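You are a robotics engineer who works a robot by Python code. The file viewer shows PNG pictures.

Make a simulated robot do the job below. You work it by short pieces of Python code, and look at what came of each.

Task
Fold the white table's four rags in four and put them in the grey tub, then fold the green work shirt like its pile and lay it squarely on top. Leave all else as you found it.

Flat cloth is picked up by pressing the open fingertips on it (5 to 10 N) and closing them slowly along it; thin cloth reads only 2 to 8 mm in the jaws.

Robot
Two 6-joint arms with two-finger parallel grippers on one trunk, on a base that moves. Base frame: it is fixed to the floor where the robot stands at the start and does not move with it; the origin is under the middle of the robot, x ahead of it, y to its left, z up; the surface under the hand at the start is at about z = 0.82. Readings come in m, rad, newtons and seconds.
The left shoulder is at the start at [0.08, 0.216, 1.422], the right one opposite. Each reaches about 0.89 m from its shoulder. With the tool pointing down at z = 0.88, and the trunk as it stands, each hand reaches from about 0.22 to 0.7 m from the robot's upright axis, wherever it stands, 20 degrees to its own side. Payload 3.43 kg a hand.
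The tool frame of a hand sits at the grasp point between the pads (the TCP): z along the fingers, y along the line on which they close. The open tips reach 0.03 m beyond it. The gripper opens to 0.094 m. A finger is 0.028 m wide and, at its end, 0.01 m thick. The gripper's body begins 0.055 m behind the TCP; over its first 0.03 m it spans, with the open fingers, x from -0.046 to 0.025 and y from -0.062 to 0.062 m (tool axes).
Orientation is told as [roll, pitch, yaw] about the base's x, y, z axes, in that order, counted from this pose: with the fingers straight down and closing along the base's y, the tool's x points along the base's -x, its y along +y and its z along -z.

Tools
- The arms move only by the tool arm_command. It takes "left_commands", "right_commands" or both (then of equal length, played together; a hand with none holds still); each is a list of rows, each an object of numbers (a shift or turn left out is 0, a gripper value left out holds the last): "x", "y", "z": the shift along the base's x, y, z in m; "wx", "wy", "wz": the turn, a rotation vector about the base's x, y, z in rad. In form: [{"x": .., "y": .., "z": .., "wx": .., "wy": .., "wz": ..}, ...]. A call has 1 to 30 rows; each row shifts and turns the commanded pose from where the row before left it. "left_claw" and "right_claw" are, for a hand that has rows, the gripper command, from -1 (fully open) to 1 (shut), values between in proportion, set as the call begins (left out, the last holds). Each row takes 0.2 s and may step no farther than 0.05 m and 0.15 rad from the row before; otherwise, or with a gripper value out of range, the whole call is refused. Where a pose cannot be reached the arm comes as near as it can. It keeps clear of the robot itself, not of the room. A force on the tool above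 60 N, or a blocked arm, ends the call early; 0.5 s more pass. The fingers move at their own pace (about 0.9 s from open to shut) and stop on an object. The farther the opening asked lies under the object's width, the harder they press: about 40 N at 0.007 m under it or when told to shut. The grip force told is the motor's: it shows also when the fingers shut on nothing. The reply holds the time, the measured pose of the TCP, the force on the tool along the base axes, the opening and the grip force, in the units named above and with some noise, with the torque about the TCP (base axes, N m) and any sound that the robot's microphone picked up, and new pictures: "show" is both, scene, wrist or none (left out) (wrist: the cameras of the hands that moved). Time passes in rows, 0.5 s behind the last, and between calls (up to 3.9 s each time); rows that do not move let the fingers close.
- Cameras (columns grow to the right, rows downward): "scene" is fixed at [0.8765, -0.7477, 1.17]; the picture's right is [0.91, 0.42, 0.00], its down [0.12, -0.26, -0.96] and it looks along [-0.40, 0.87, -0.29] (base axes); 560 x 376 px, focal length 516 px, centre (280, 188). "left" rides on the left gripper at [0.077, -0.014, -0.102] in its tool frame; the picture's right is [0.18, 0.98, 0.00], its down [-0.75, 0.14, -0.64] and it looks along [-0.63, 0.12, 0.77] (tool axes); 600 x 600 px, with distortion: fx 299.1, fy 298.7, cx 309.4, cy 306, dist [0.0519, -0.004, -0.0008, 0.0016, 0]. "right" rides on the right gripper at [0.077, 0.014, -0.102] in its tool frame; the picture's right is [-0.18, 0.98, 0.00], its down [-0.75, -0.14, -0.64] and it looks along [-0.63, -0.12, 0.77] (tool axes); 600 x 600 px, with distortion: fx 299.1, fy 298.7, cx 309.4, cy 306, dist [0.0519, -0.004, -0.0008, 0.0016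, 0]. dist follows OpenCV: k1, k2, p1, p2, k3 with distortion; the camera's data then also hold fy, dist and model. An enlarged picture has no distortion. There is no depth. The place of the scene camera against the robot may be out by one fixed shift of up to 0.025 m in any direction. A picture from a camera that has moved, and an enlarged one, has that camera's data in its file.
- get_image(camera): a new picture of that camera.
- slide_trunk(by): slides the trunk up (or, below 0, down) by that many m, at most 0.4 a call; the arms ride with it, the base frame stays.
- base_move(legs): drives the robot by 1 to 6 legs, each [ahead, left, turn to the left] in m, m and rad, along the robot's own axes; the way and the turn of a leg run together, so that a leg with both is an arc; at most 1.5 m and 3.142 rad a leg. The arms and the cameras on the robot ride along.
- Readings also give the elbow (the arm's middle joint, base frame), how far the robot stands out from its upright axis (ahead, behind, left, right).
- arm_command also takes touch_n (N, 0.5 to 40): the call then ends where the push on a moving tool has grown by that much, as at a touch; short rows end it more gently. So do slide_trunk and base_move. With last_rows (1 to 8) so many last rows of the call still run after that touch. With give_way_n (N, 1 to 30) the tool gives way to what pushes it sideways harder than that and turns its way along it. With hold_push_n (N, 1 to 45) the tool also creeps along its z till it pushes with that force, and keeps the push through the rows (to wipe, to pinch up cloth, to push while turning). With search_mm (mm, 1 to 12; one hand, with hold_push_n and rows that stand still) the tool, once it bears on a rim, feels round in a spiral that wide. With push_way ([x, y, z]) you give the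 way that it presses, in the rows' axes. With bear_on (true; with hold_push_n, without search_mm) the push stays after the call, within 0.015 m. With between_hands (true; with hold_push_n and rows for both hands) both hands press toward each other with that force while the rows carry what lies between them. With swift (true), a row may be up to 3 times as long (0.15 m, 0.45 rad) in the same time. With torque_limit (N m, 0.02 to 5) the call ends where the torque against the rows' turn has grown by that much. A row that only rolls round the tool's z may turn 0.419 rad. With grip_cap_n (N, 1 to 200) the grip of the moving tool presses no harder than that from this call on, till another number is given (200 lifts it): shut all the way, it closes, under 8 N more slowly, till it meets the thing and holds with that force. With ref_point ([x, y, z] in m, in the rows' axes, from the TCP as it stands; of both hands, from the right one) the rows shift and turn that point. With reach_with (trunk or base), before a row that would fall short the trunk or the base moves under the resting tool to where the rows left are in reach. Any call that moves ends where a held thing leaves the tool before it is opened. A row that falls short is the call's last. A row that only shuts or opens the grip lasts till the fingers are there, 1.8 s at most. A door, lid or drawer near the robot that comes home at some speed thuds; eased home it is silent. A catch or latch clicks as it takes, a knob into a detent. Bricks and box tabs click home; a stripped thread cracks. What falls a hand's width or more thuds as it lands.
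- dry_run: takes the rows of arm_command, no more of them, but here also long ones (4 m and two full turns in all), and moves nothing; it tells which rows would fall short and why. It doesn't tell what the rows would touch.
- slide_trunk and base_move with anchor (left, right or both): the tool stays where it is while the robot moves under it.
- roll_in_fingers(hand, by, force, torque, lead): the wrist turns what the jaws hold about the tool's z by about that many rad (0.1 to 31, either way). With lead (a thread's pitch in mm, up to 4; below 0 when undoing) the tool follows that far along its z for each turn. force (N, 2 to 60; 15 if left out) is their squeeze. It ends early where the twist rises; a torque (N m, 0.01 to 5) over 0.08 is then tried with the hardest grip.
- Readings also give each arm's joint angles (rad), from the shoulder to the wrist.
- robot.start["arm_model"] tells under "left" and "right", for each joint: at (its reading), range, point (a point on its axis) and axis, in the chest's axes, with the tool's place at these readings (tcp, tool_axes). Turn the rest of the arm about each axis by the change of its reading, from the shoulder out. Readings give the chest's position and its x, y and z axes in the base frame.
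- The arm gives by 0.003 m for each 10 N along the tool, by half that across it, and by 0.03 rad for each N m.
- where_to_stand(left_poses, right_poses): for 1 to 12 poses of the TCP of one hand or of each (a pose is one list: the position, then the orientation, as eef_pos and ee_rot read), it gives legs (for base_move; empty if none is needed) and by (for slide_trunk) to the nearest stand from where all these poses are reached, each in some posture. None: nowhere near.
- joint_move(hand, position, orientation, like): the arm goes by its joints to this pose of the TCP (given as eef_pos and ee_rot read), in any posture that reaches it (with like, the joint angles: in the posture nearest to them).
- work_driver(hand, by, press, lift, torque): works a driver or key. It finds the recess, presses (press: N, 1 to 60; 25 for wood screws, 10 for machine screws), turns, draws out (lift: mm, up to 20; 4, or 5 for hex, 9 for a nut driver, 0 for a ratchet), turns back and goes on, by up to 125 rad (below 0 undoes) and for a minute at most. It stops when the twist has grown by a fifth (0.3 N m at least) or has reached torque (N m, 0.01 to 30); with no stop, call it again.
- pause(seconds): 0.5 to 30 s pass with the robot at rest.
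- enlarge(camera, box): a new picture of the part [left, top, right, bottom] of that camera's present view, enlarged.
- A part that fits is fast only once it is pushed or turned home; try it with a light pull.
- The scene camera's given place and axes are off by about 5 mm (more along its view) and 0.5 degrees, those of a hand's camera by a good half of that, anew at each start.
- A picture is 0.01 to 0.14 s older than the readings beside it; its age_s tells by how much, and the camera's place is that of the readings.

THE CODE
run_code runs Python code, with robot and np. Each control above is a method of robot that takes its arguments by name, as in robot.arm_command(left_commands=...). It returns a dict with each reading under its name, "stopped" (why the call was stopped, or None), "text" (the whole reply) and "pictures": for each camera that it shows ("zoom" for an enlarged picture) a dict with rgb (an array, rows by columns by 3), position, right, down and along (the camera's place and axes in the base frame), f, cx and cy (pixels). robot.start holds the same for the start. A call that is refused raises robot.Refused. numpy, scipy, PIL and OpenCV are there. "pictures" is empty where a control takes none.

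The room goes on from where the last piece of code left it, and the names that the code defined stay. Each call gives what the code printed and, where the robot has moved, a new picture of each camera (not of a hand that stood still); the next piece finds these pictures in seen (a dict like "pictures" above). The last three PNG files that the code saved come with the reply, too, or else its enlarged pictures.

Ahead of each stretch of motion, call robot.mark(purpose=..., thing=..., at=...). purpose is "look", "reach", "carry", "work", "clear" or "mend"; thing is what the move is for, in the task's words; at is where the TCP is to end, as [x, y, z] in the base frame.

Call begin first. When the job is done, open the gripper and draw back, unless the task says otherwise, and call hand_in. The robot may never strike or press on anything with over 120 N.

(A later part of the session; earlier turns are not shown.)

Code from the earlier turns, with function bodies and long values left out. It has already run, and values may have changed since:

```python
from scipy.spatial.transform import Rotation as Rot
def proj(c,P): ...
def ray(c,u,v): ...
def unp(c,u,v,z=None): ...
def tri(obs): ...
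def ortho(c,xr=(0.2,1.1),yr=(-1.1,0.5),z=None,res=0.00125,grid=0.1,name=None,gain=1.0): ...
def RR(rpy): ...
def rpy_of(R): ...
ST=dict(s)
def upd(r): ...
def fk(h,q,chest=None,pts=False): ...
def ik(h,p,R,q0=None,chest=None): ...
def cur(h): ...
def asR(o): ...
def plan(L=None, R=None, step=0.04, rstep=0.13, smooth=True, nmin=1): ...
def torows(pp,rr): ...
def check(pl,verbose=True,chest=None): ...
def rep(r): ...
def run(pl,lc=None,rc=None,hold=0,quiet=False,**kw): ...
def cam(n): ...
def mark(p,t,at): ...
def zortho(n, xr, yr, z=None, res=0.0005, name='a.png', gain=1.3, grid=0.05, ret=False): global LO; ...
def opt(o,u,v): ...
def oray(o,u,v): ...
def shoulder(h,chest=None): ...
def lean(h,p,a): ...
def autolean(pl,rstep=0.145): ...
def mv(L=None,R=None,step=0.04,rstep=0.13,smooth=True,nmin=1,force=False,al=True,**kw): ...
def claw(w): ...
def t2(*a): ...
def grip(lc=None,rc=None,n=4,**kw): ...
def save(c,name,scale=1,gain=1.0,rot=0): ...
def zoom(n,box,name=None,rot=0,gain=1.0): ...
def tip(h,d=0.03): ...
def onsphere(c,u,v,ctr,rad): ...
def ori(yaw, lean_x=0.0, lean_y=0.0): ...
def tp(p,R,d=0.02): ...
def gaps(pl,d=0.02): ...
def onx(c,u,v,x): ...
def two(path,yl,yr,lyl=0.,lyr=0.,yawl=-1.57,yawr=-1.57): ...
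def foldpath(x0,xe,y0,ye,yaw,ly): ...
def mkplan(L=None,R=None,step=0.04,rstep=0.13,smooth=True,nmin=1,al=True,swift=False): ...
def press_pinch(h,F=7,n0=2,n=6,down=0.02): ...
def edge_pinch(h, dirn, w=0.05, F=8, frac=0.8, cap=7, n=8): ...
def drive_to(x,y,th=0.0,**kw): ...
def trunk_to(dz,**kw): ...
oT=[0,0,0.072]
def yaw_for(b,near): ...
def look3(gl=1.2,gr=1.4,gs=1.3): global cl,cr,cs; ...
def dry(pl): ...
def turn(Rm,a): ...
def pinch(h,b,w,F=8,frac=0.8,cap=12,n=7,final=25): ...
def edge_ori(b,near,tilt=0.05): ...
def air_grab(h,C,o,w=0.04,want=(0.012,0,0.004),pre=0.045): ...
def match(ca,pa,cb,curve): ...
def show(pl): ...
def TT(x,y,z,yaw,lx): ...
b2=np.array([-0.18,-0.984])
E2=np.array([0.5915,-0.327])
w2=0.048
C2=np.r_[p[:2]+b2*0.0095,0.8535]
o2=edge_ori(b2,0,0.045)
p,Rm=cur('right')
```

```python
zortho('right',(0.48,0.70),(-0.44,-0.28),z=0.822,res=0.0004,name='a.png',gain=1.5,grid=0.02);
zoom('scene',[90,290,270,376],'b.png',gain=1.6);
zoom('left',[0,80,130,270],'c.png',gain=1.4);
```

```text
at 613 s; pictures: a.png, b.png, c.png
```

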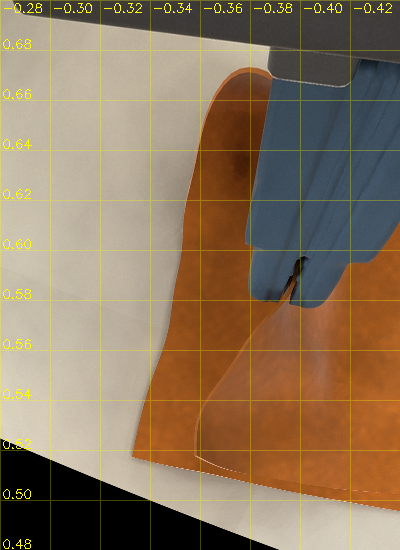

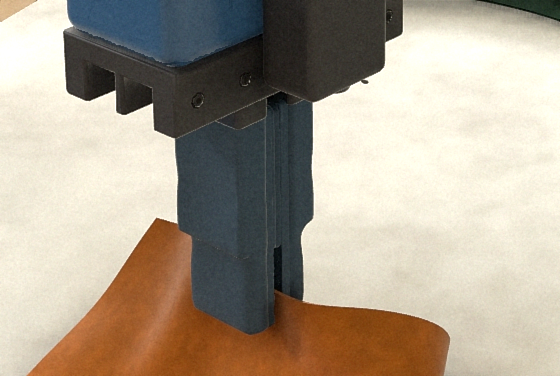

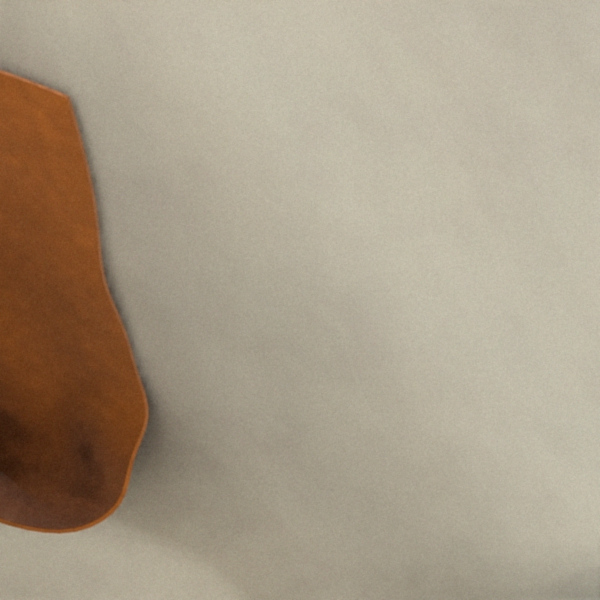

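```python
E2=np.array([0.586,-0.350]);w2=0.060;o2=edge_ori(b2,0,0.012)
C2=np.r_[E2+b2*(0.012+w2/2),0.854]
mark('mend','orange rag',list(C2.round(3)))
mv(R=[([0.581,-0.379,0.859],o2)],step=0.025)
mv(R=[(C2+[0,0,0.006],o2)],step=0.02,rc=claw(w2),hold=2)
zortho('right',(0.48,0.70),(-0.46,-0.30),z=0.824,res=0.0004,name='b.png',gain=1.5,grid=0.02);
```

```text
t=614.0 stop=None
  L p=[ 0.4803 -0.1002  1.0001] rot=[ 0.    -0.199 -0.002] F=[-0.2  1.4  0.1] open=0.0315 g=0
  R p=[ 0.5811 -0.3798  0.859 ] rot=[-0.014  0.005 -0.18 ] F=[-1.  -0.3  0.8] open=0.0020 g=24
  right joints allow a turn about the tool's z of: [2.443, -3.316]
t=614.9 stop=None
  L p=[ 0.4802 -0.1001  1.0001] rot=[ 0.    -0.199 -0.002] F=[-0.9  1.2 -0.4] open=0.0315 g=0
  R p=[ 0.5784 -0.3912  0.8603] rot=[-0.009 -0.002 -0.18 ] F=[-1.1 -0.4  1.3] open=0.0596 g=0
  right joints allow a turn about the tool's z of: [2.443, -3.316]
at 615 s; pictures: scene, right, b.png
```

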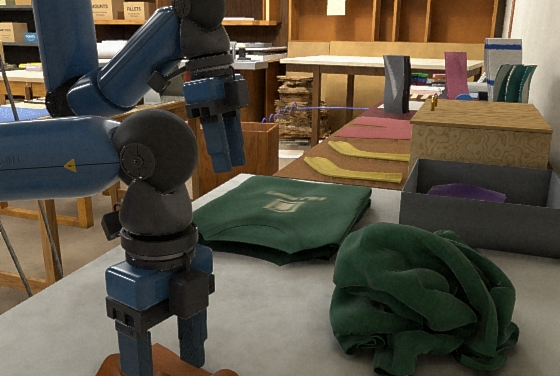

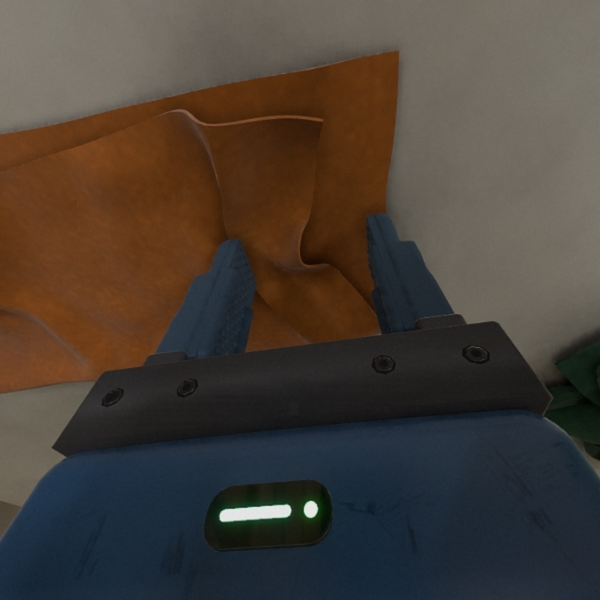

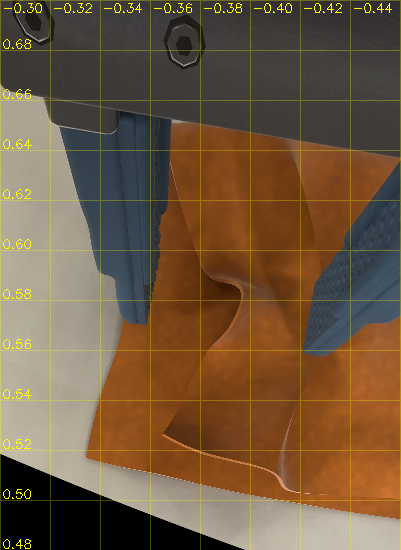

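```python
mark('reach','orange rag',[0.622,-0.49,0.853])
p,Rm=cur('right')
mv(R=[(p+[0,0.012,0.03],Rm),([0.60,-0.43,0.945],ori(-0.18)),([0.62,-0.485,0.97],ori(-0.18))],step=0.03)
zortho('right',(0.44,0.70),(-0.68,-0.28),z=0.824,res=0.0005,name='b.png',gain=1.5,grid=0.02);
```

```text
t=616.7 stop=None
  L p=[ 0.48   -0.1002  1.0001] rot=[ 0.    -0.199 -0.002] F=[-0.7  0.  -2.5] open=0.0315 g=0
  R p=[ 0.6198 -0.4852  0.9703] rot=[-0.002  0.    -0.181] F=[-0.8 -0.1 -0.3] open=0.0596 g=0
  right joints allow a turn about the tool's z of: [2.793, -3.142]
at 617 s; pictures: scene, right, b.png
```

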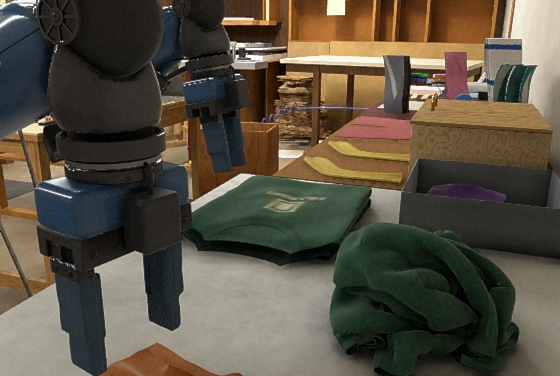

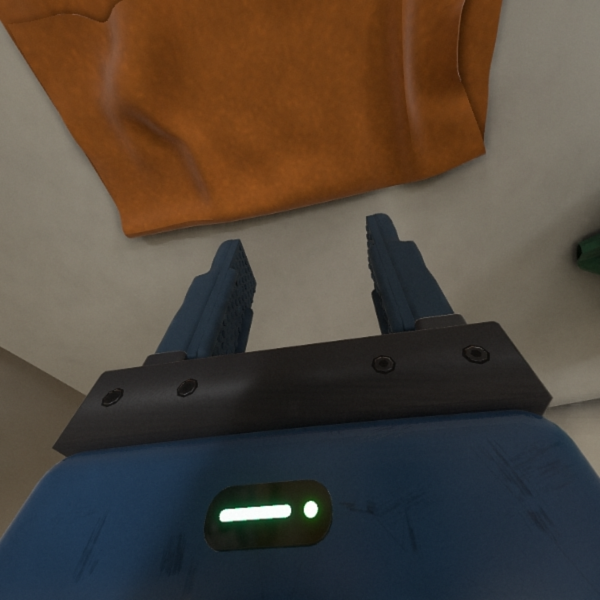

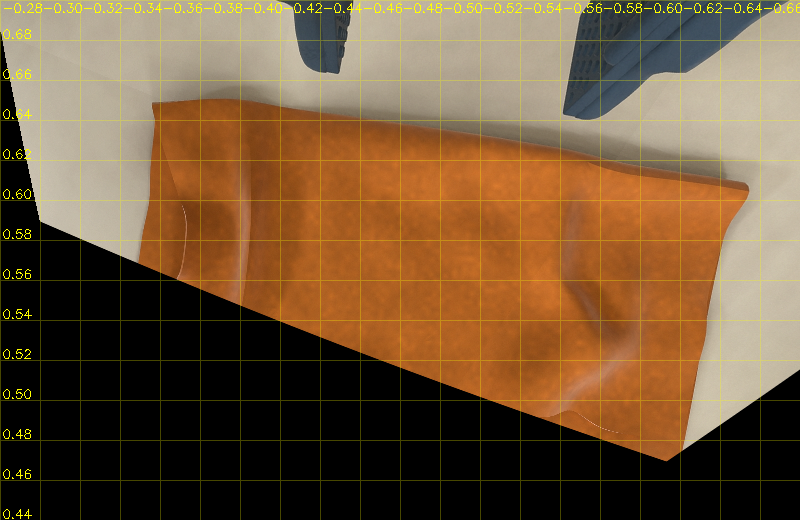

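```python
b3=np.array([-0.16,-0.987]);o3=edge_ori(b3,0,0.0)
mv(R=[([0.62,-0.497,0.89],o3),([0.62,-0.4976,0.854],o3)],step=0.03)
mark('work','orange rag',[0.62,-0.4976,0.853])
pinch('right',b3,0.06,F=8,frac=0.0,final=15)
zortho('right',(0.44,0.70),(-0.68,-0.28),z=0.824,res=0.0005,name='b.png',gain=1.5,grid=0.02);
zoom('scene',[60,280,280,376],'a.png',gain=1.5);
```

```text
t=618.6 stop=None
  L p=[ 0.4801 -0.1003  1.0001] rot=[ 0.    -0.199 -0.002] F=[-1.  -0.2 -2.9] open=0.0315 g=0
  R p=[ 0.6213 -0.4971  0.8543] rot=[ 0.002  0.    -0.164] F=[-1.  -0.7  0.9] open=0.0596 g=0
  right joints allow a turn about the tool's z of: [2.793, -3.142]
  slow close 0.008 [-1.5 -2.2  8.6] [ 0.6214 -0.4973  0.8523] None
t=624.7 stop=None
  L p=[ 0.4794 -0.1002  1.0004] rot=[ 0.    -0.199 -0.002] F=[-0.4 -0.1 -0.8] open=0.0315 g=0
  R p=[ 0.6214 -0.4973  0.8523] rot=[-0.004 -0.004 -0.164] F=[-1.6 -2.4  8.7] open=0.0080 g=15
  right joints allow a turn about the tool's z of: [2.793, -3.142]
at 625 s; pictures: scene, right, b.png, a.png
```

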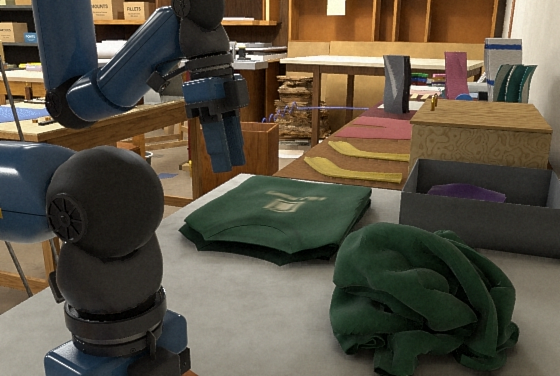

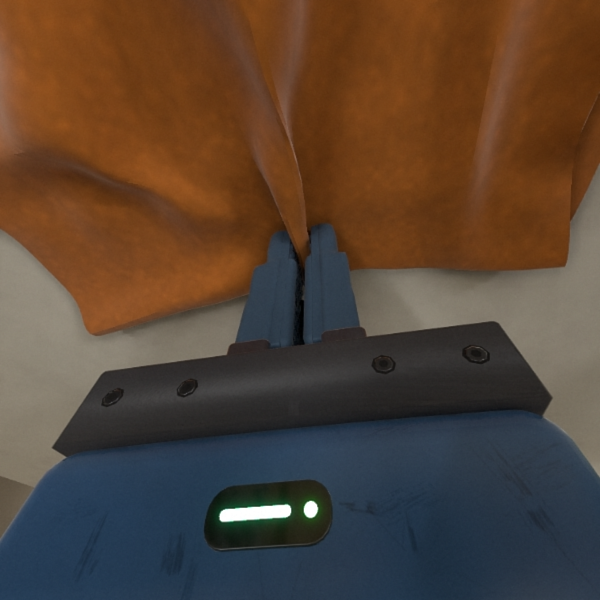

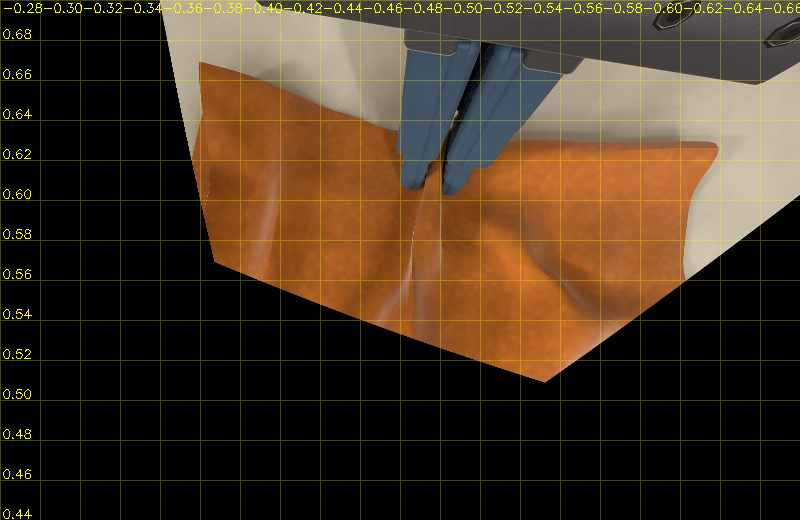

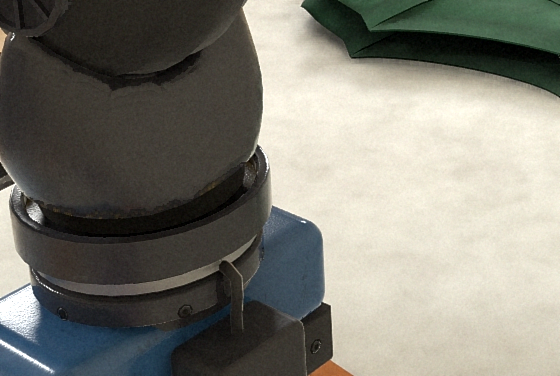

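```python
p,Rm=cur('right')
mv(R=[(p+[-0.003,0,0.016],Rm)],step=0.015)
mark('clear','orange rag',[0.55,-0.78,1.03])
grip(rc=claw(0.03),n=2)
mv(R=[(p+[0.0,0,0.06],Rm),([0.60,-0.60,0.99],ori(-0.15)),([0.55,-0.76,1.03],ori(-0.1))],L=[([0.49,-0.12,1.0],ori(0,0.2)),([0.52,-0.27,0.99],ori(-0.1,0.1)),([0.56,-0.45,0.96],ori(-0.16))],step=0.035,lc=claw(0.044))
zortho('left',(0.44,0.70),(-0.68,-0.28),z=0.824,res=0.0005,name='b.png',gain=1.3,grid=0.02);
zortho('right',(0.44,0.70),(-0.68,-0.28),z=0.824,res=0.0005,name='c.png',gain=1.5,grid=0.02);
```

```text
t=625.9 stop=None
  L p=[ 0.4803 -0.1003  1.0002] rot=[ 0.    -0.199 -0.002] F=[-0.3  0.7 -0.4] open=0.0315 g=0
  R p=[ 0.6174 -0.497   0.8644] rot=[-0.002 -0.004 -0.164] F=[-1.6 -1.3 -0.2] open=0.0039 g=17
  right joints allow a turn about the tool's z of: [2.793, -3.142]
t=626.8 stop=None
  L p=[ 0.48   -0.1003  1.0002] rot=[ 0.    -0.199 -0.002] F=[-0.3  0.8 -0.2] open=0.0315 g=0
  R p=[ 0.6173 -0.4971  0.8641] rot=[ 0.    -0.005 -0.164] F=[-1.7 -1.6 -0.4] open=0.0300 g=0
  right joints allow a turn about the tool's z of: [2.793, -3.142]
t=629.7 stop=None
  L p=[ 0.5596 -0.4498  0.9604] rot=[-0.002  0.002 -0.161] F=[-0.8 -0.7  0. ] open=0.0435 g=0
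  R p=[ 0.5499 -0.7601  1.0306] rot=[-0.089 -0.169 -0.091] F=[-1.5 -0.8 -0.4] open=0.0300 g=0
  left joints allow a turn about the tool's z of: [3.491, -2.269]
  right joints allow a turn about the tool's z of: [3.491, -2.443]
at 630 s; pictures: scene, right, left, b.png, c.png
```

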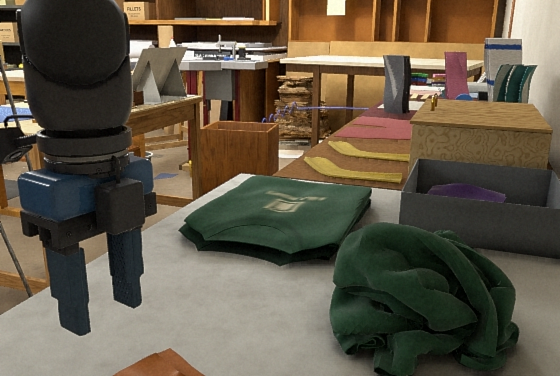

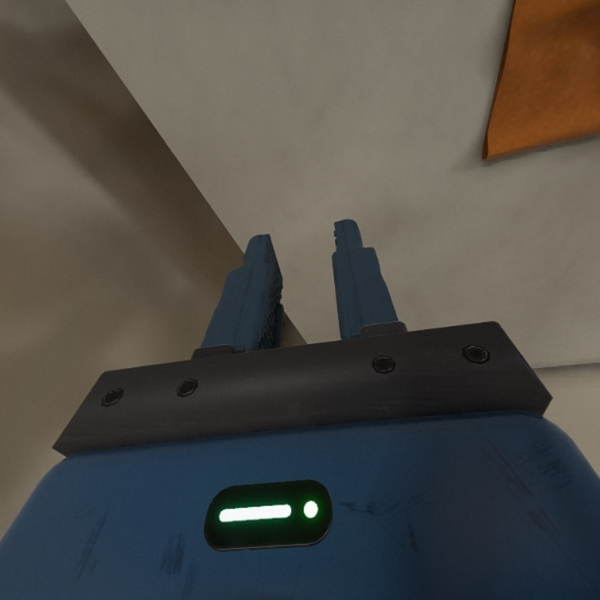

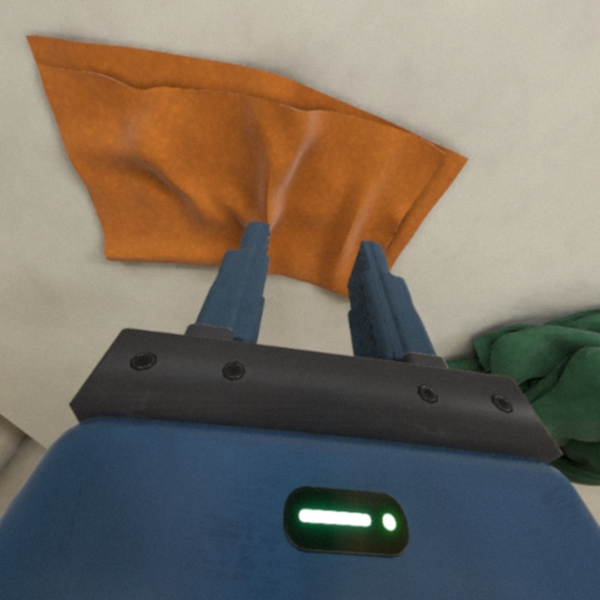

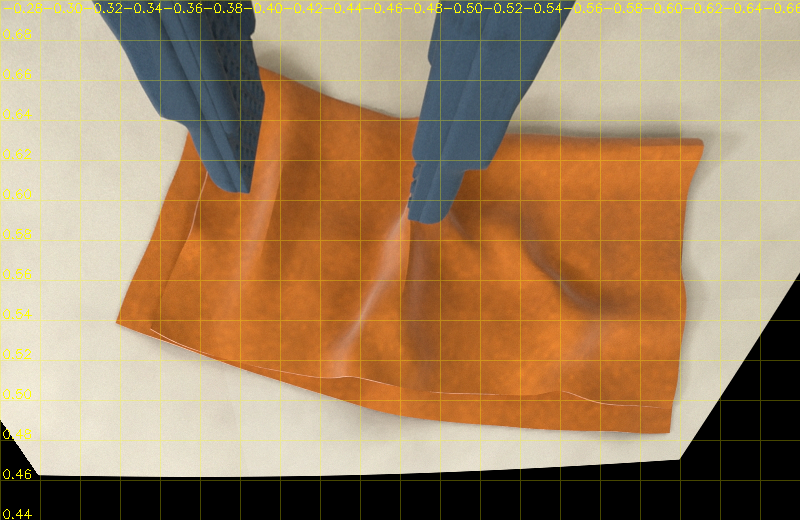

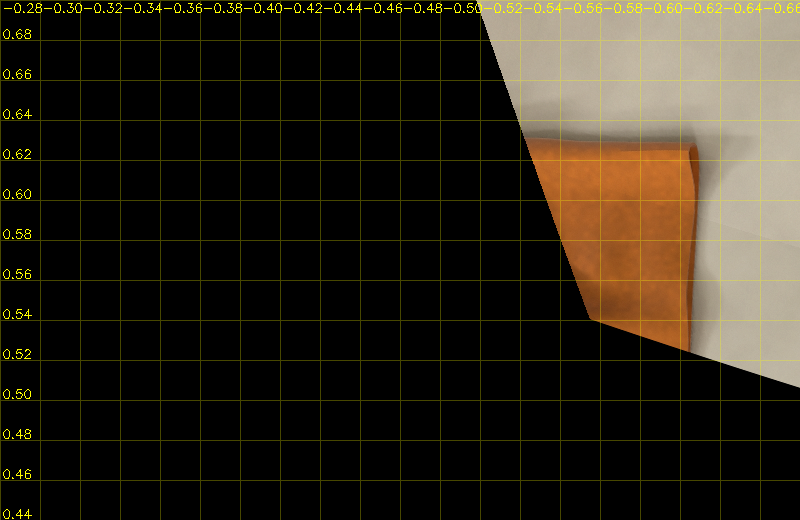

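```python
mark('reach','orange rag',[0.569,-0.48,0.853])
o3=edge_ori([-0.17,-0.985],0,0.0)
pl=mkplan(L=[([0.568,-0.478,0.895],o3),([0.569,-0.481,0.8545],o3)],step=0.03);check(pl)
print(pl['left'][1][-1].as_matrix()[:,2])
for a in (0.05,0.1,0.15):
    print(ik('left',np.array([0.569,-0.481,0.852]),Rot.from_rotvec(np.array([-0.17,-0.985,0])*a).as_matrix()@o3))
```

```text
left rows 4 worst 0.0000 m 0.000 rad at 3 max joint step 0.26 q [-0.78  0.82  0.    0.45 -0.   -1.26  0.61]
[ 0.  0. -1.]
(array([-0.79050321,  0.75244469,  0.        ,  0.56341029, -0.0306099 ,
       -1.27580971,  0.63044062]), np.float64(2.9081573401721685e-10), np.float64(4.453276843396906e-10))
(array([-0.80105316,  0.69884396,  0.        ,  0.66231843, -0.06177935,
       -1.28143423,  0.64793656]), np.float64(1.055611938652846e-13), np.float64(1.803303227249307e-13))
(array([-0.81186046,  0.65513054,  0.        ,  0.73859248, -0.0939957 ,
       -1.27514027,  0.66552692]), np.float64(3.0944903147492753e-09), np.float64(3.5748901192102708e-09))
at 630 s; pictures: none, as the robot has not moved
```

```python
run(pl)
zortho('left',(0.48,0.66),(-0.58,-0.38),z=0.824,res=0.0004,name='a.png',gain=1.3,grid=0.02);
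pinch('left',[-0.17,-0.985],0.044,F=7,frac=0.0,final=18)
mark('work','orange rag',[0.57,-0.48,1.0])
p,Rm=cur('left');mv(L=[(p+[0,0,0.05],Rm)],step=0.02)
```

```text
t=631.0 stop=None
  L p=[ 0.5695 -0.4814  0.8533] rot=[ 0.002  0.    -0.168] F=[-1.5 -0.7  3.9] open=0.0435 g=0
  R p=[ 0.5505 -0.7606  1.03  ] rot=[-0.089 -0.169 -0.093] F=[-1.2 -0.5 -0.4] open=0.0300 g=0
  left joints allow a turn about the tool's z of: [3.491, -2.269]
  slow close 0.0105 [-3.4 -0.1  6.2] [ 0.5701 -0.4824  0.8528] None
t=635.9 stop=None
  L p=[ 0.5699 -0.4828  0.8529] rot=[ 0.    -0.002 -0.168] F=[-3.2  0.6  6.1] open=0.0091 g=16
  R p=[ 0.5497 -0.7603  1.0307] rot=[-0.089 -0.169 -0.091] F=[-1.6 -0.4  0.7] open=0.0300 g=0
  left joints allow a turn about the tool's z of: [3.491, -2.269]
t=637.6 stop=None
  L p=[ 0.5692 -0.4817  0.9   ] rot=[-0.002  0.    -0.168] F=[-0.4  2.5  0.8] open=0.0022 g=40
  R p=[ 0.5502 -0.7604  1.0304] rot=[-0.089 -0.169 -0.091] F=[-1.7 -0.2  0.4] open=0.0300 g=0
  left joints allow a turn about the tool's z of: [3.491, -2.269]
at 638 s; pictures: scene, left, a.png
```

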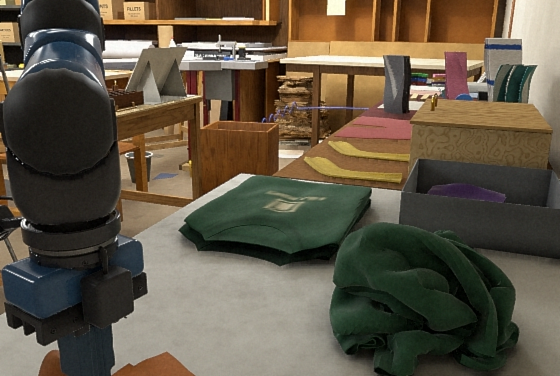

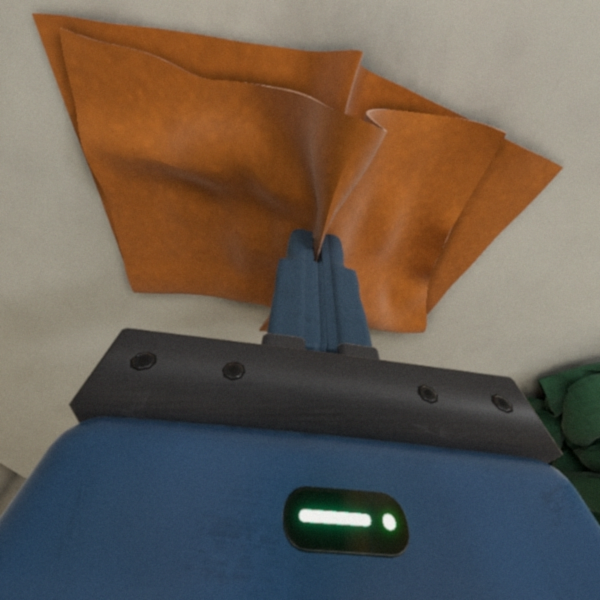

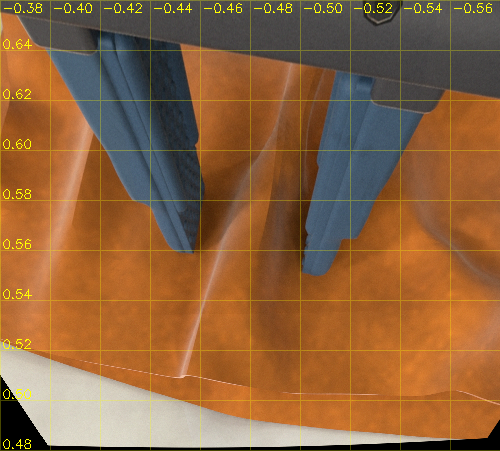

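```python
zortho('left',(0.44,0.70),(-0.68,-0.28),z=0.824,res=0.0005,name='a.png',gain=1.3,grid=0.02);
zoom('left',[270,30,450,280],'b.png',gain=1.4);
zoom('right',[440,0,600,200],'c.png',gain=1.6);
```

```text
at 638 s; pictures: a.png, b.png, c.png
```

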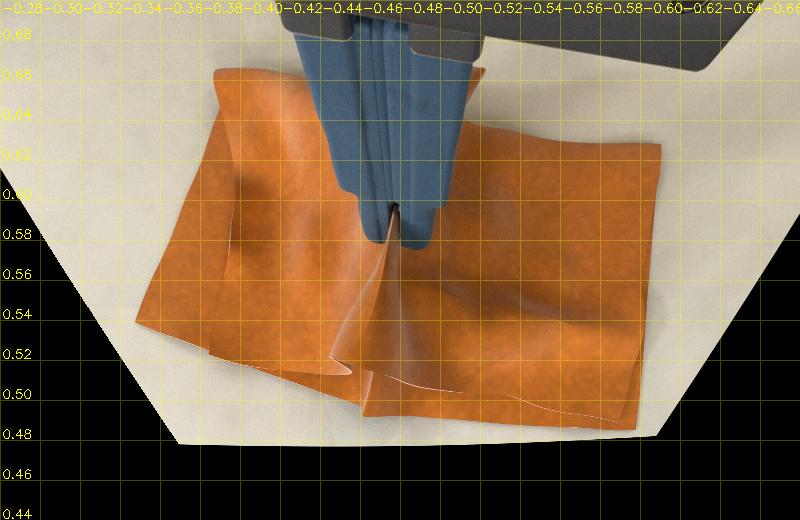

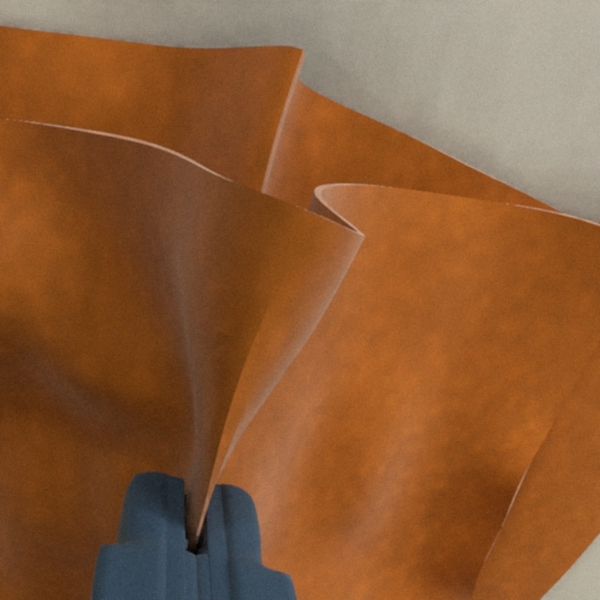

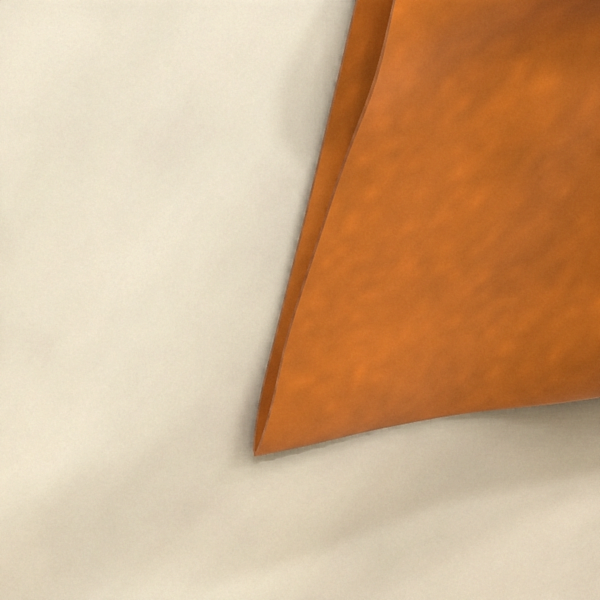

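```python
mark('mend','orange rag',[0.572,-0.481,0.855])
mv(L=[([0.570,-0.481,0.878],o3)],step=0.02)
grip(lc=claw(0.046),n=2)
mv(L=[([0.572,-0.481,0.855],o3)],step=0.015)
zoom('left',[200,60,440,300],'a.png',gain=1.5);
zortho('left',(0.48,0.66),(-0.58,-0.38),z=0.824,res=0.0004,name='b.png',gain=1.3,grid=0.02);
```

```text
t=638.4 stop=None
  L p=[ 0.5702 -0.4805  0.8785] rot=[ 0.     0.002 -0.167] F=[-3.6  1.7  2.5] open=0.0024 g=17
  R p=[ 0.5503 -0.7605  1.0302] rot=[-0.089 -0.169 -0.091] F=[-1.8  0.   0.5] open=0.0300 g=0
  left joints allow a turn about the tool's z of: [3.491, -2.269]
t=639.4 stop=None
  L p=[ 0.57   -0.4796  0.8781] rot=[-0.002  0.    -0.167] F=[-2.9  1.   2.6] open=0.0456 g=0
  R p=[ 0.5501 -0.7603  1.0304] rot=[-0.089 -0.169 -0.091] F=[-1.9 -0.1  0.4] open=0.0300 g=0
  left joints allow a turn about the tool's z of: [3.491, -2.269]
t=640.2 stop=None
  L p=[ 0.5728 -0.4819  0.8548] rot=[-0.002  0.    -0.176] F=[-1.8  0.8  2.1] open=0.0456 g=0
  R p=[ 0.5503 -0.7605  1.0302] rot=[-0.089 -0.169 -0.091] F=[-1.9 -0.1  0.3] open=0.0300 g=0
  left joints allow a turn about the tool's z of: [3.491, -2.269]
at 640 s; pictures: scene, left, a.png, b.png
```

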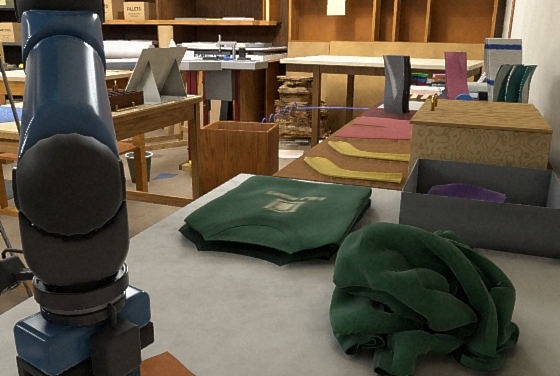

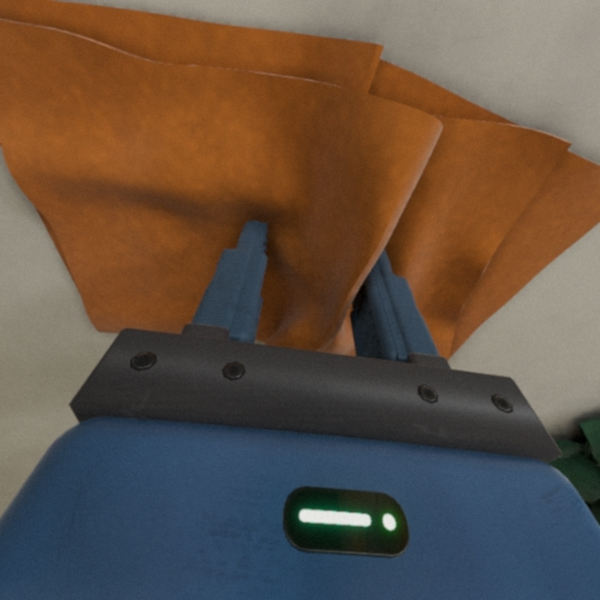

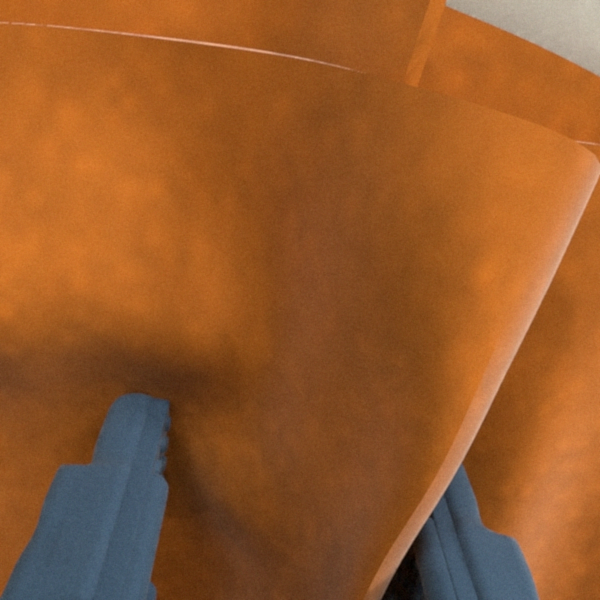

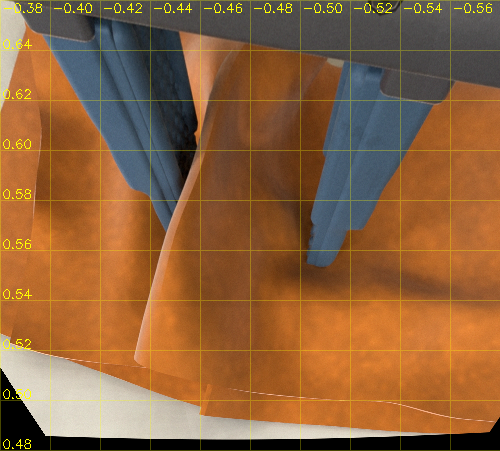

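```python
r=upd(robot.arm_command(left_commands=[{'x':0.}]*5,left_claw=1,grip_cap_n=25));rep(r)
r=upd(robot.arm_command(left_commands=[{'z':0.002},{'x':0.},{'x':0.},{'x':0.}],left_claw=1,grip_cap_n=25));rep(r)
mark('work','orange rag',[0.57,-0.48,1.0])
p,Rm=cur('left');mv(L=[(p+[0,0,0.04],Rm)],step=0.02)
zortho('left',(0.44,0.70),(-0.68,-0.28),z=0.824,res=0.0005,name='a.png',gain=1.3,grid=0.02);
```

```text
t=642.9 stop=None
  L p=[ 0.5726 -0.4821  0.8559] rot=[ 0.    -0.005 -0.176] F=[-1.4 -0.6  3.4] open=0.0069 g=35
  R p=[ 0.5499 -0.7603  1.0304] rot=[-0.089 -0.169 -0.091] F=[-1.6 -0.2  0.2] open=0.0300 g=0
  left joints allow a turn about the tool's z of: [3.491, -2.269]
t=643.8 stop=None
  L p=[ 0.5724 -0.4815  0.8569] rot=[ 0.002 -0.003 -0.176] F=[-1.7 -0.6  1.5] open=0.0069 g=35
  R p=[ 0.5501 -0.7604  1.0304] rot=[-0.089 -0.169 -0.091] F=[-1.7  0.   0.3] open=0.0300 g=0
  left joints allow a turn about the tool's z of: [3.491, -2.269]
t=644.9 stop=None
  L p=[ 0.5717 -0.4815  0.897 ] rot=[ 0.002 -0.003 -0.176] F=[-1.8  0.8  1.3] open=0.0067 g=35
  R p=[ 0.5502 -0.7604  1.0303] rot=[-0.089 -0.169 -0.091] F=[-1.7  0.   0.2] open=0.0300 g=0
  left joints allow a turn about the tool's z of: [3.491, -2.269]
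at 645 s; pictures: scene, left, a.png
```

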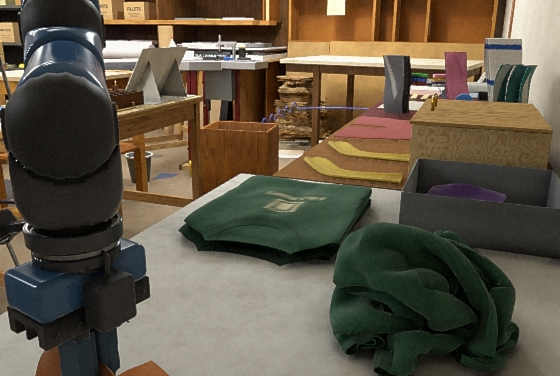

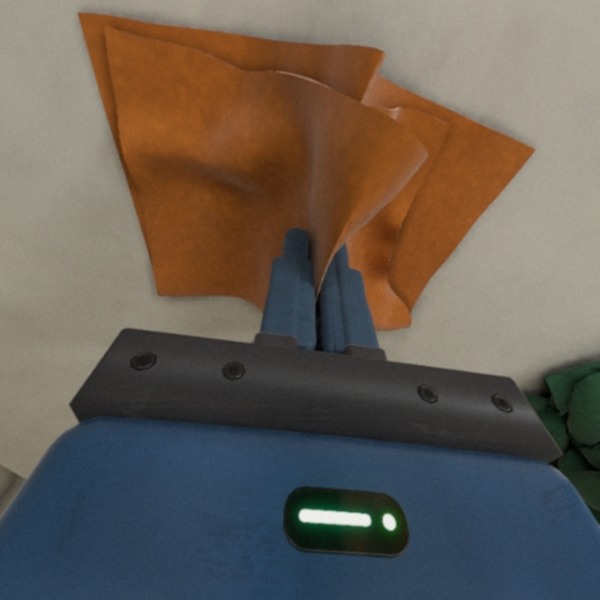

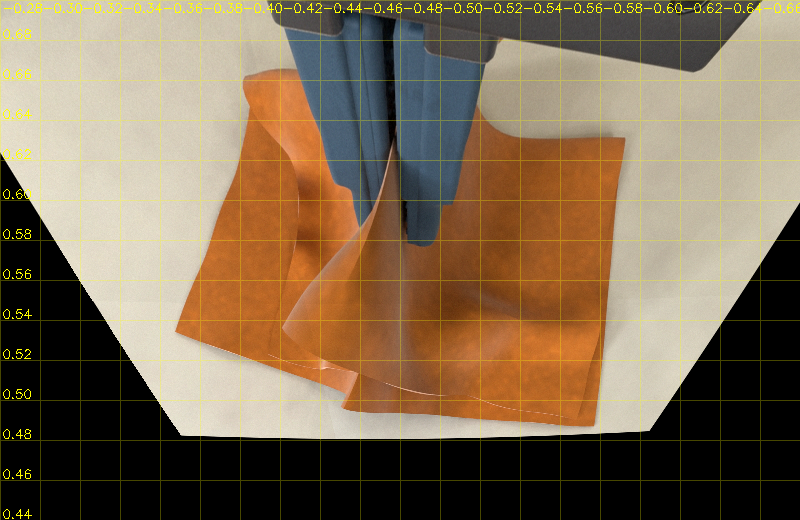

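```python
mv(L=[([0.571,-0.478,0.945],o3)],step=0.02)
zortho('left',(0.44,0.70),(-0.68,-0.28),z=0.824,res=0.0005,name='a.png',gain=1.3,grid=0.02);
zoom('scene',[0,250,220,376],'b.png',gain=1.5);
```

```text
t=646.1 stop=None
  L p=[ 0.5717 -0.4786  0.9455] rot=[ 0.     0.002 -0.169] F=[-3.4  0.6 -2.7] open=0.0067 g=34
  R p=[ 0.5503 -0.7605  1.0302] rot=[-0.089 -0.169 -0.093] F=[-1.7  0.   0.2] open=0.0300 g=0
  left joints allow a turn about the tool's z of: [3.491, -2.269]
at 646 s; pictures: scene, left, a.png, b.png
```

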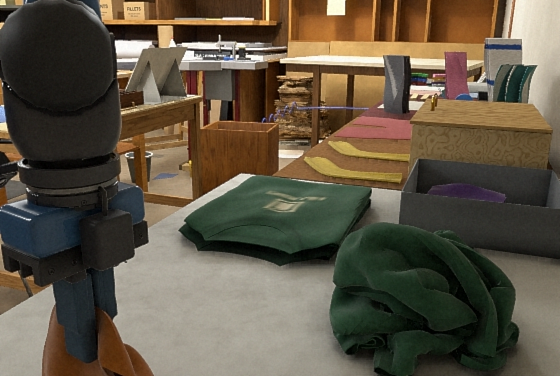

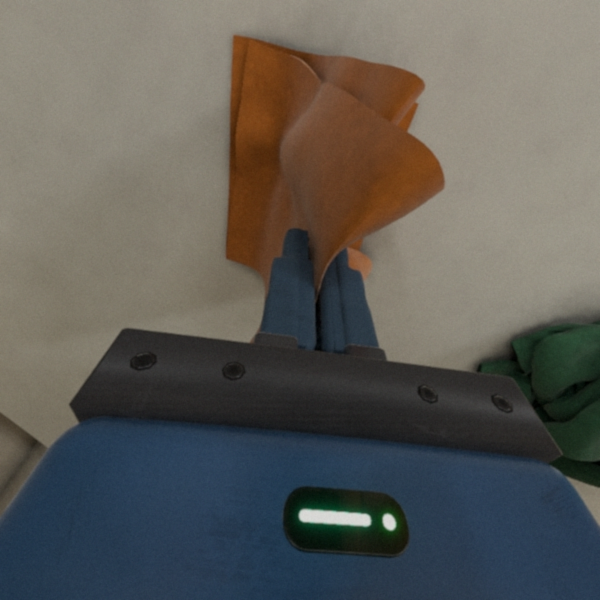

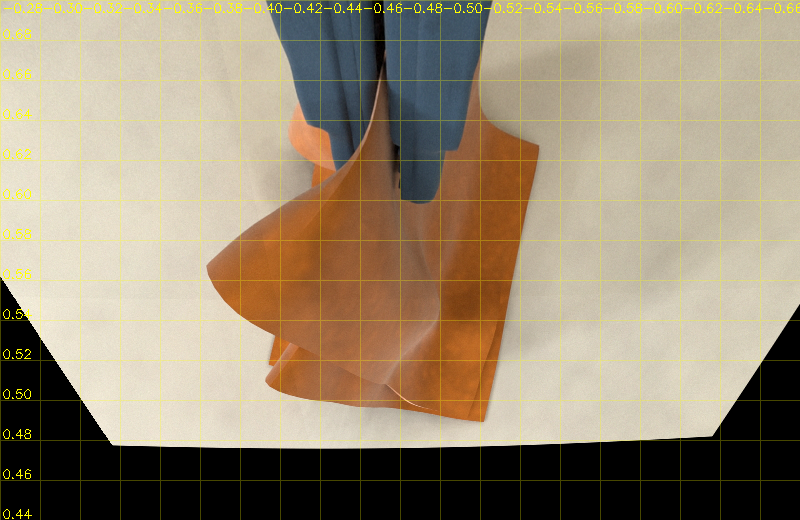

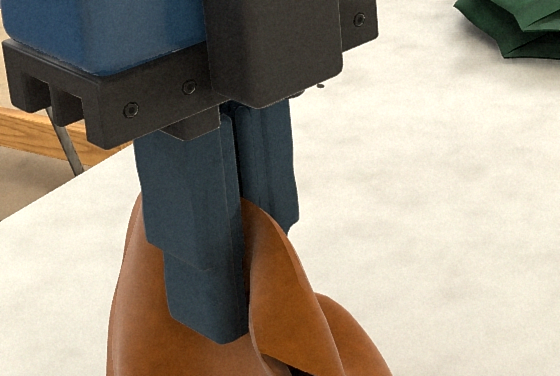

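```python
mark('carry','orange rag',[0.62,-0.30,1.05])
mv(L=[([0.575,-0.465,1.0],ori(-0.13)),([0.60,-0.38,1.04],ori(-0.05)),([0.64,-0.30,1.05],ori(0.0))],step=0.03)
```

```text
t=648.7 stop=None
  L p=[ 0.6402 -0.2992  1.0493] rot=[-0.066 -0.147  0.   ] F=[-2.1 -0.3  2.2] open=0.0067 g=35
  R p=[ 0.5506 -0.76    1.0303] rot=[-0.091 -0.169 -0.091] F=[-1.8 -0.2  0.2] open=0.0300 g=0
  left joints allow a turn about the tool's z of: [3.316, -2.443]
at 649 s; pictures: scene, left
```

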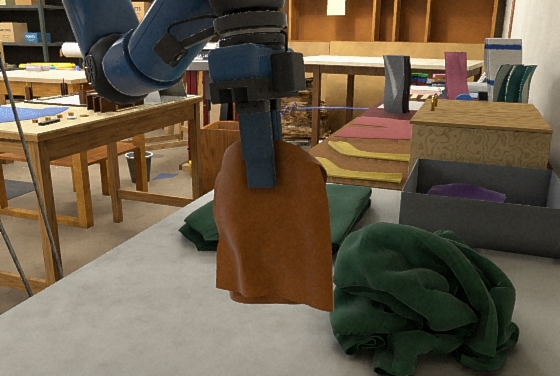

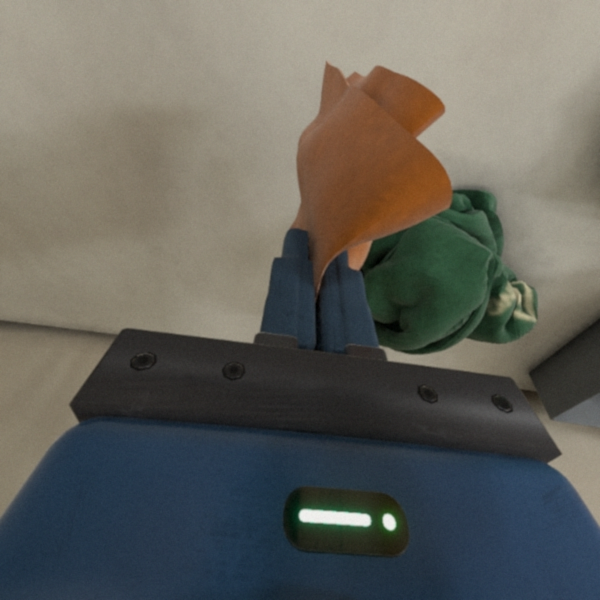

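```python
zoom('scene',[140,130,380,376],'a.png',gain=1.5);
zoom('left',[200,40,480,320],'b.png',gain=1.4);
```

```text
at 650 s; pictures: a.png, b.png
```

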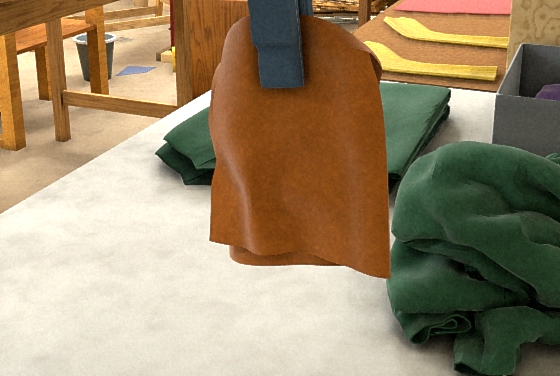

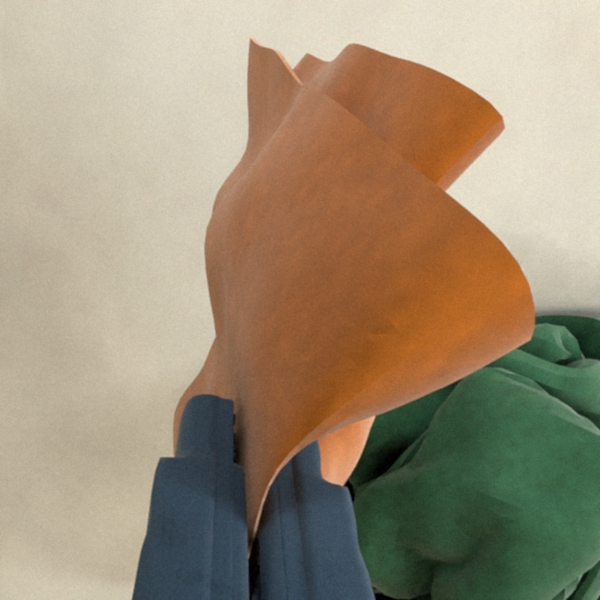

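```python
mark('carry','orange rag',[0.795,0.22,0.915])
pl=mkplan(L=[([0.68,-0.2,1.09],oT),([0.76,-0.03,1.10],oT),([0.785,0.05,1.095],oT)],step=0.04)
if check(pl) and dry(pl):
    run(pl)
    drive_to(0.08,-0.01)
```

```text
left rows 10 worst 0.0000 m 0.000 rad at 7 max joint step 0.19 q [ 0.19  0.99  0.    0.87 -0.   -1.86 -0.12]
every row is in reach
t=653.1 stop=None
  L p=[0.7843 0.0495 1.0951] rot=[-0.002  0.003  0.08 ] F=[-1.8  0.9 -0.4] open=0.0069 g=35
  R p=[ 0.5501 -0.7604  1.0303] rot=[-0.089 -0.169 -0.091] F=[-1.8  0.4  0.4] open=0.0300 g=0
  left joints allow a turn about the tool's z of: [2.793, -2.967]
t=655.8 stop=None
  L p=[0.7822 0.3319 1.0945] rot=[-0.002  0.004  0.084] F=[-1.   0.8 -0.9] open=0.0069 g=35
  R p=[ 0.5504 -0.4789  1.0306] rot=[-0.091 -0.169 -0.089] F=[-1.2 -0.3  0.2] open=0.0300 g=0
  base [0.0761, -0.0091, 0.002] [0.0761, -0.0071, 1.4116]
at 656 s; pictures: scene, right, left
```

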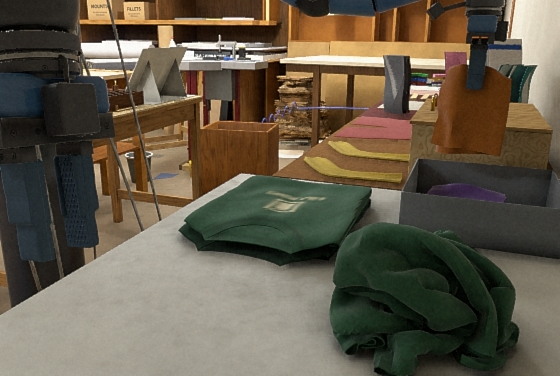

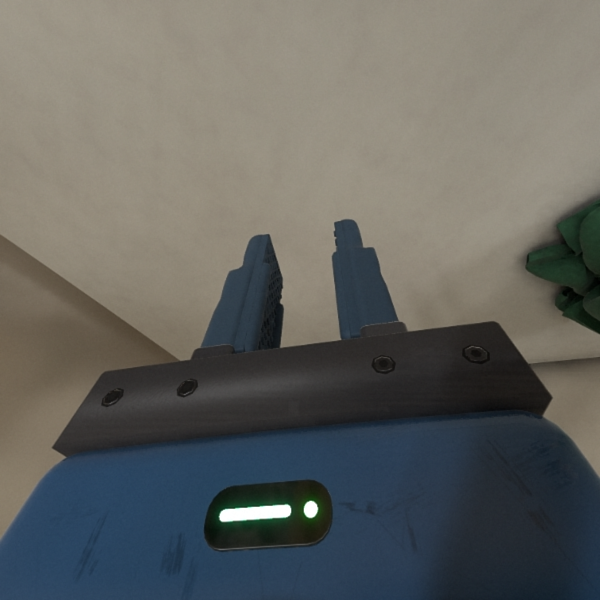

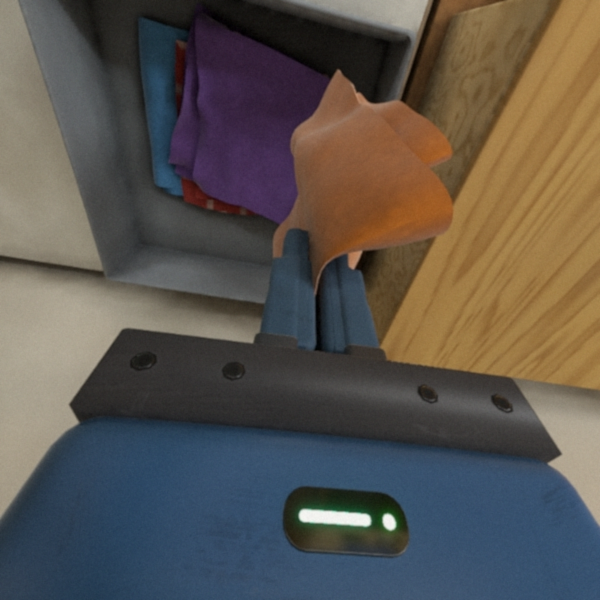

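```python
zoom('scene',[380,30,560,230],'a.png',gain=1.3)
zortho('left',(0.66,1.0),(0.08,0.42),z=0.87,res=0.0005,name='b.png',gain=1.4,grid=0.05);
print(ST['left_eef_pos'],ST['left_ee_rot'])
```

```text
[0.7822, 0.3319, 1.0945] [-0.002, 0.004, 0.084]
at 658 s; pictures: a.png, b.png
```

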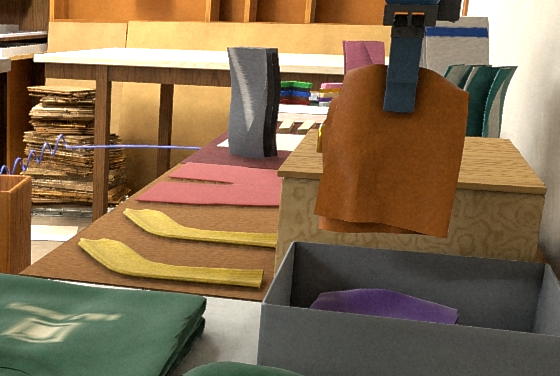

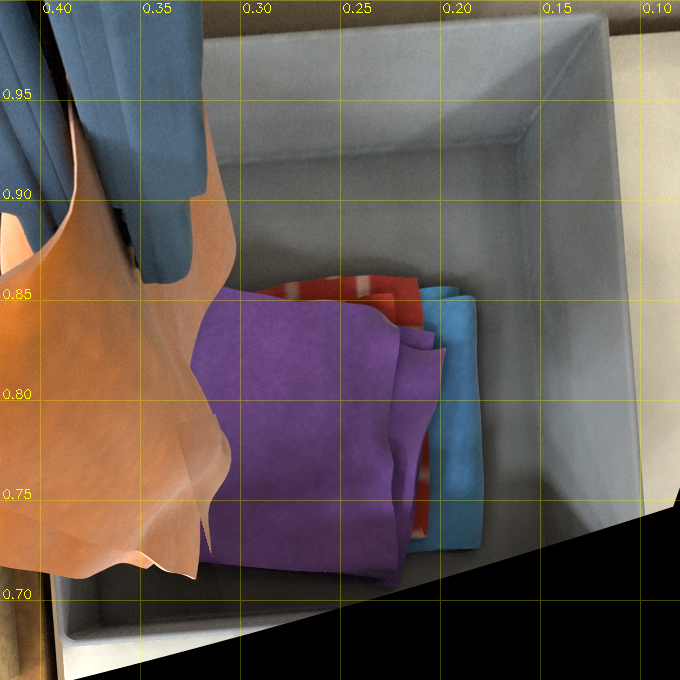

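```python
trunk_to(-0.075)
def TY(x,y,z,ly): return tp([x,y,z],ori(0.072,0,ly),0.03)
pl=mkplan(L=[TY(0.785,0.322,0.982,0.0),TY(0.787,0.30,0.96,0.1),TY(0.79,0.255,0.918,0.35),TY(0.793,0.222,0.882,0.6)],step=0.022)
if check(pl) and dry(pl): run(pl)
zoom('scene',[380,100,560,250],'a.png',gain=1.3)
zortho('left',(0.66,0.96),(0.10,0.40),z=0.875,res=0.0005,name='b.png',gain=1.6,grid=0.05);
```

```text
t=660.0 stop=None
  L p=[0.7824 0.3302 1.0307] rot=[-0.002  0.002  0.082] F=[-0.5  0.   0.6] open=0.0069 g=34
  R p=[ 0.5503 -0.4799  0.9665] rot=[-0.091 -0.169 -0.089] F=[-2.1 -0.6  0.4] open=0.0300 g=0
left rows 9 worst 0.0005 m 0.002 rad at 9 max joint step 0.25 q [-0.19  1.06  0.    0.22 -0.63 -1.34  0.47]
every row is in reach
t=662.6 stop=None
  L p=[0.7923 0.2056 0.9065] rot=[ 0.59  -0.159  0.065] F=[1.9 5.  2.2] open=0.0069 g=35
  R p=[ 0.5504 -0.4798  0.9658] rot=[-0.091 -0.169 -0.089] F=[-2.4 -0.7  0.6] open=0.0300 g=0
  left joints allow a turn about the tool's z of: [3.491, -2.443]
at 663 s; pictures: scene, right, left, a.png, b.png
```

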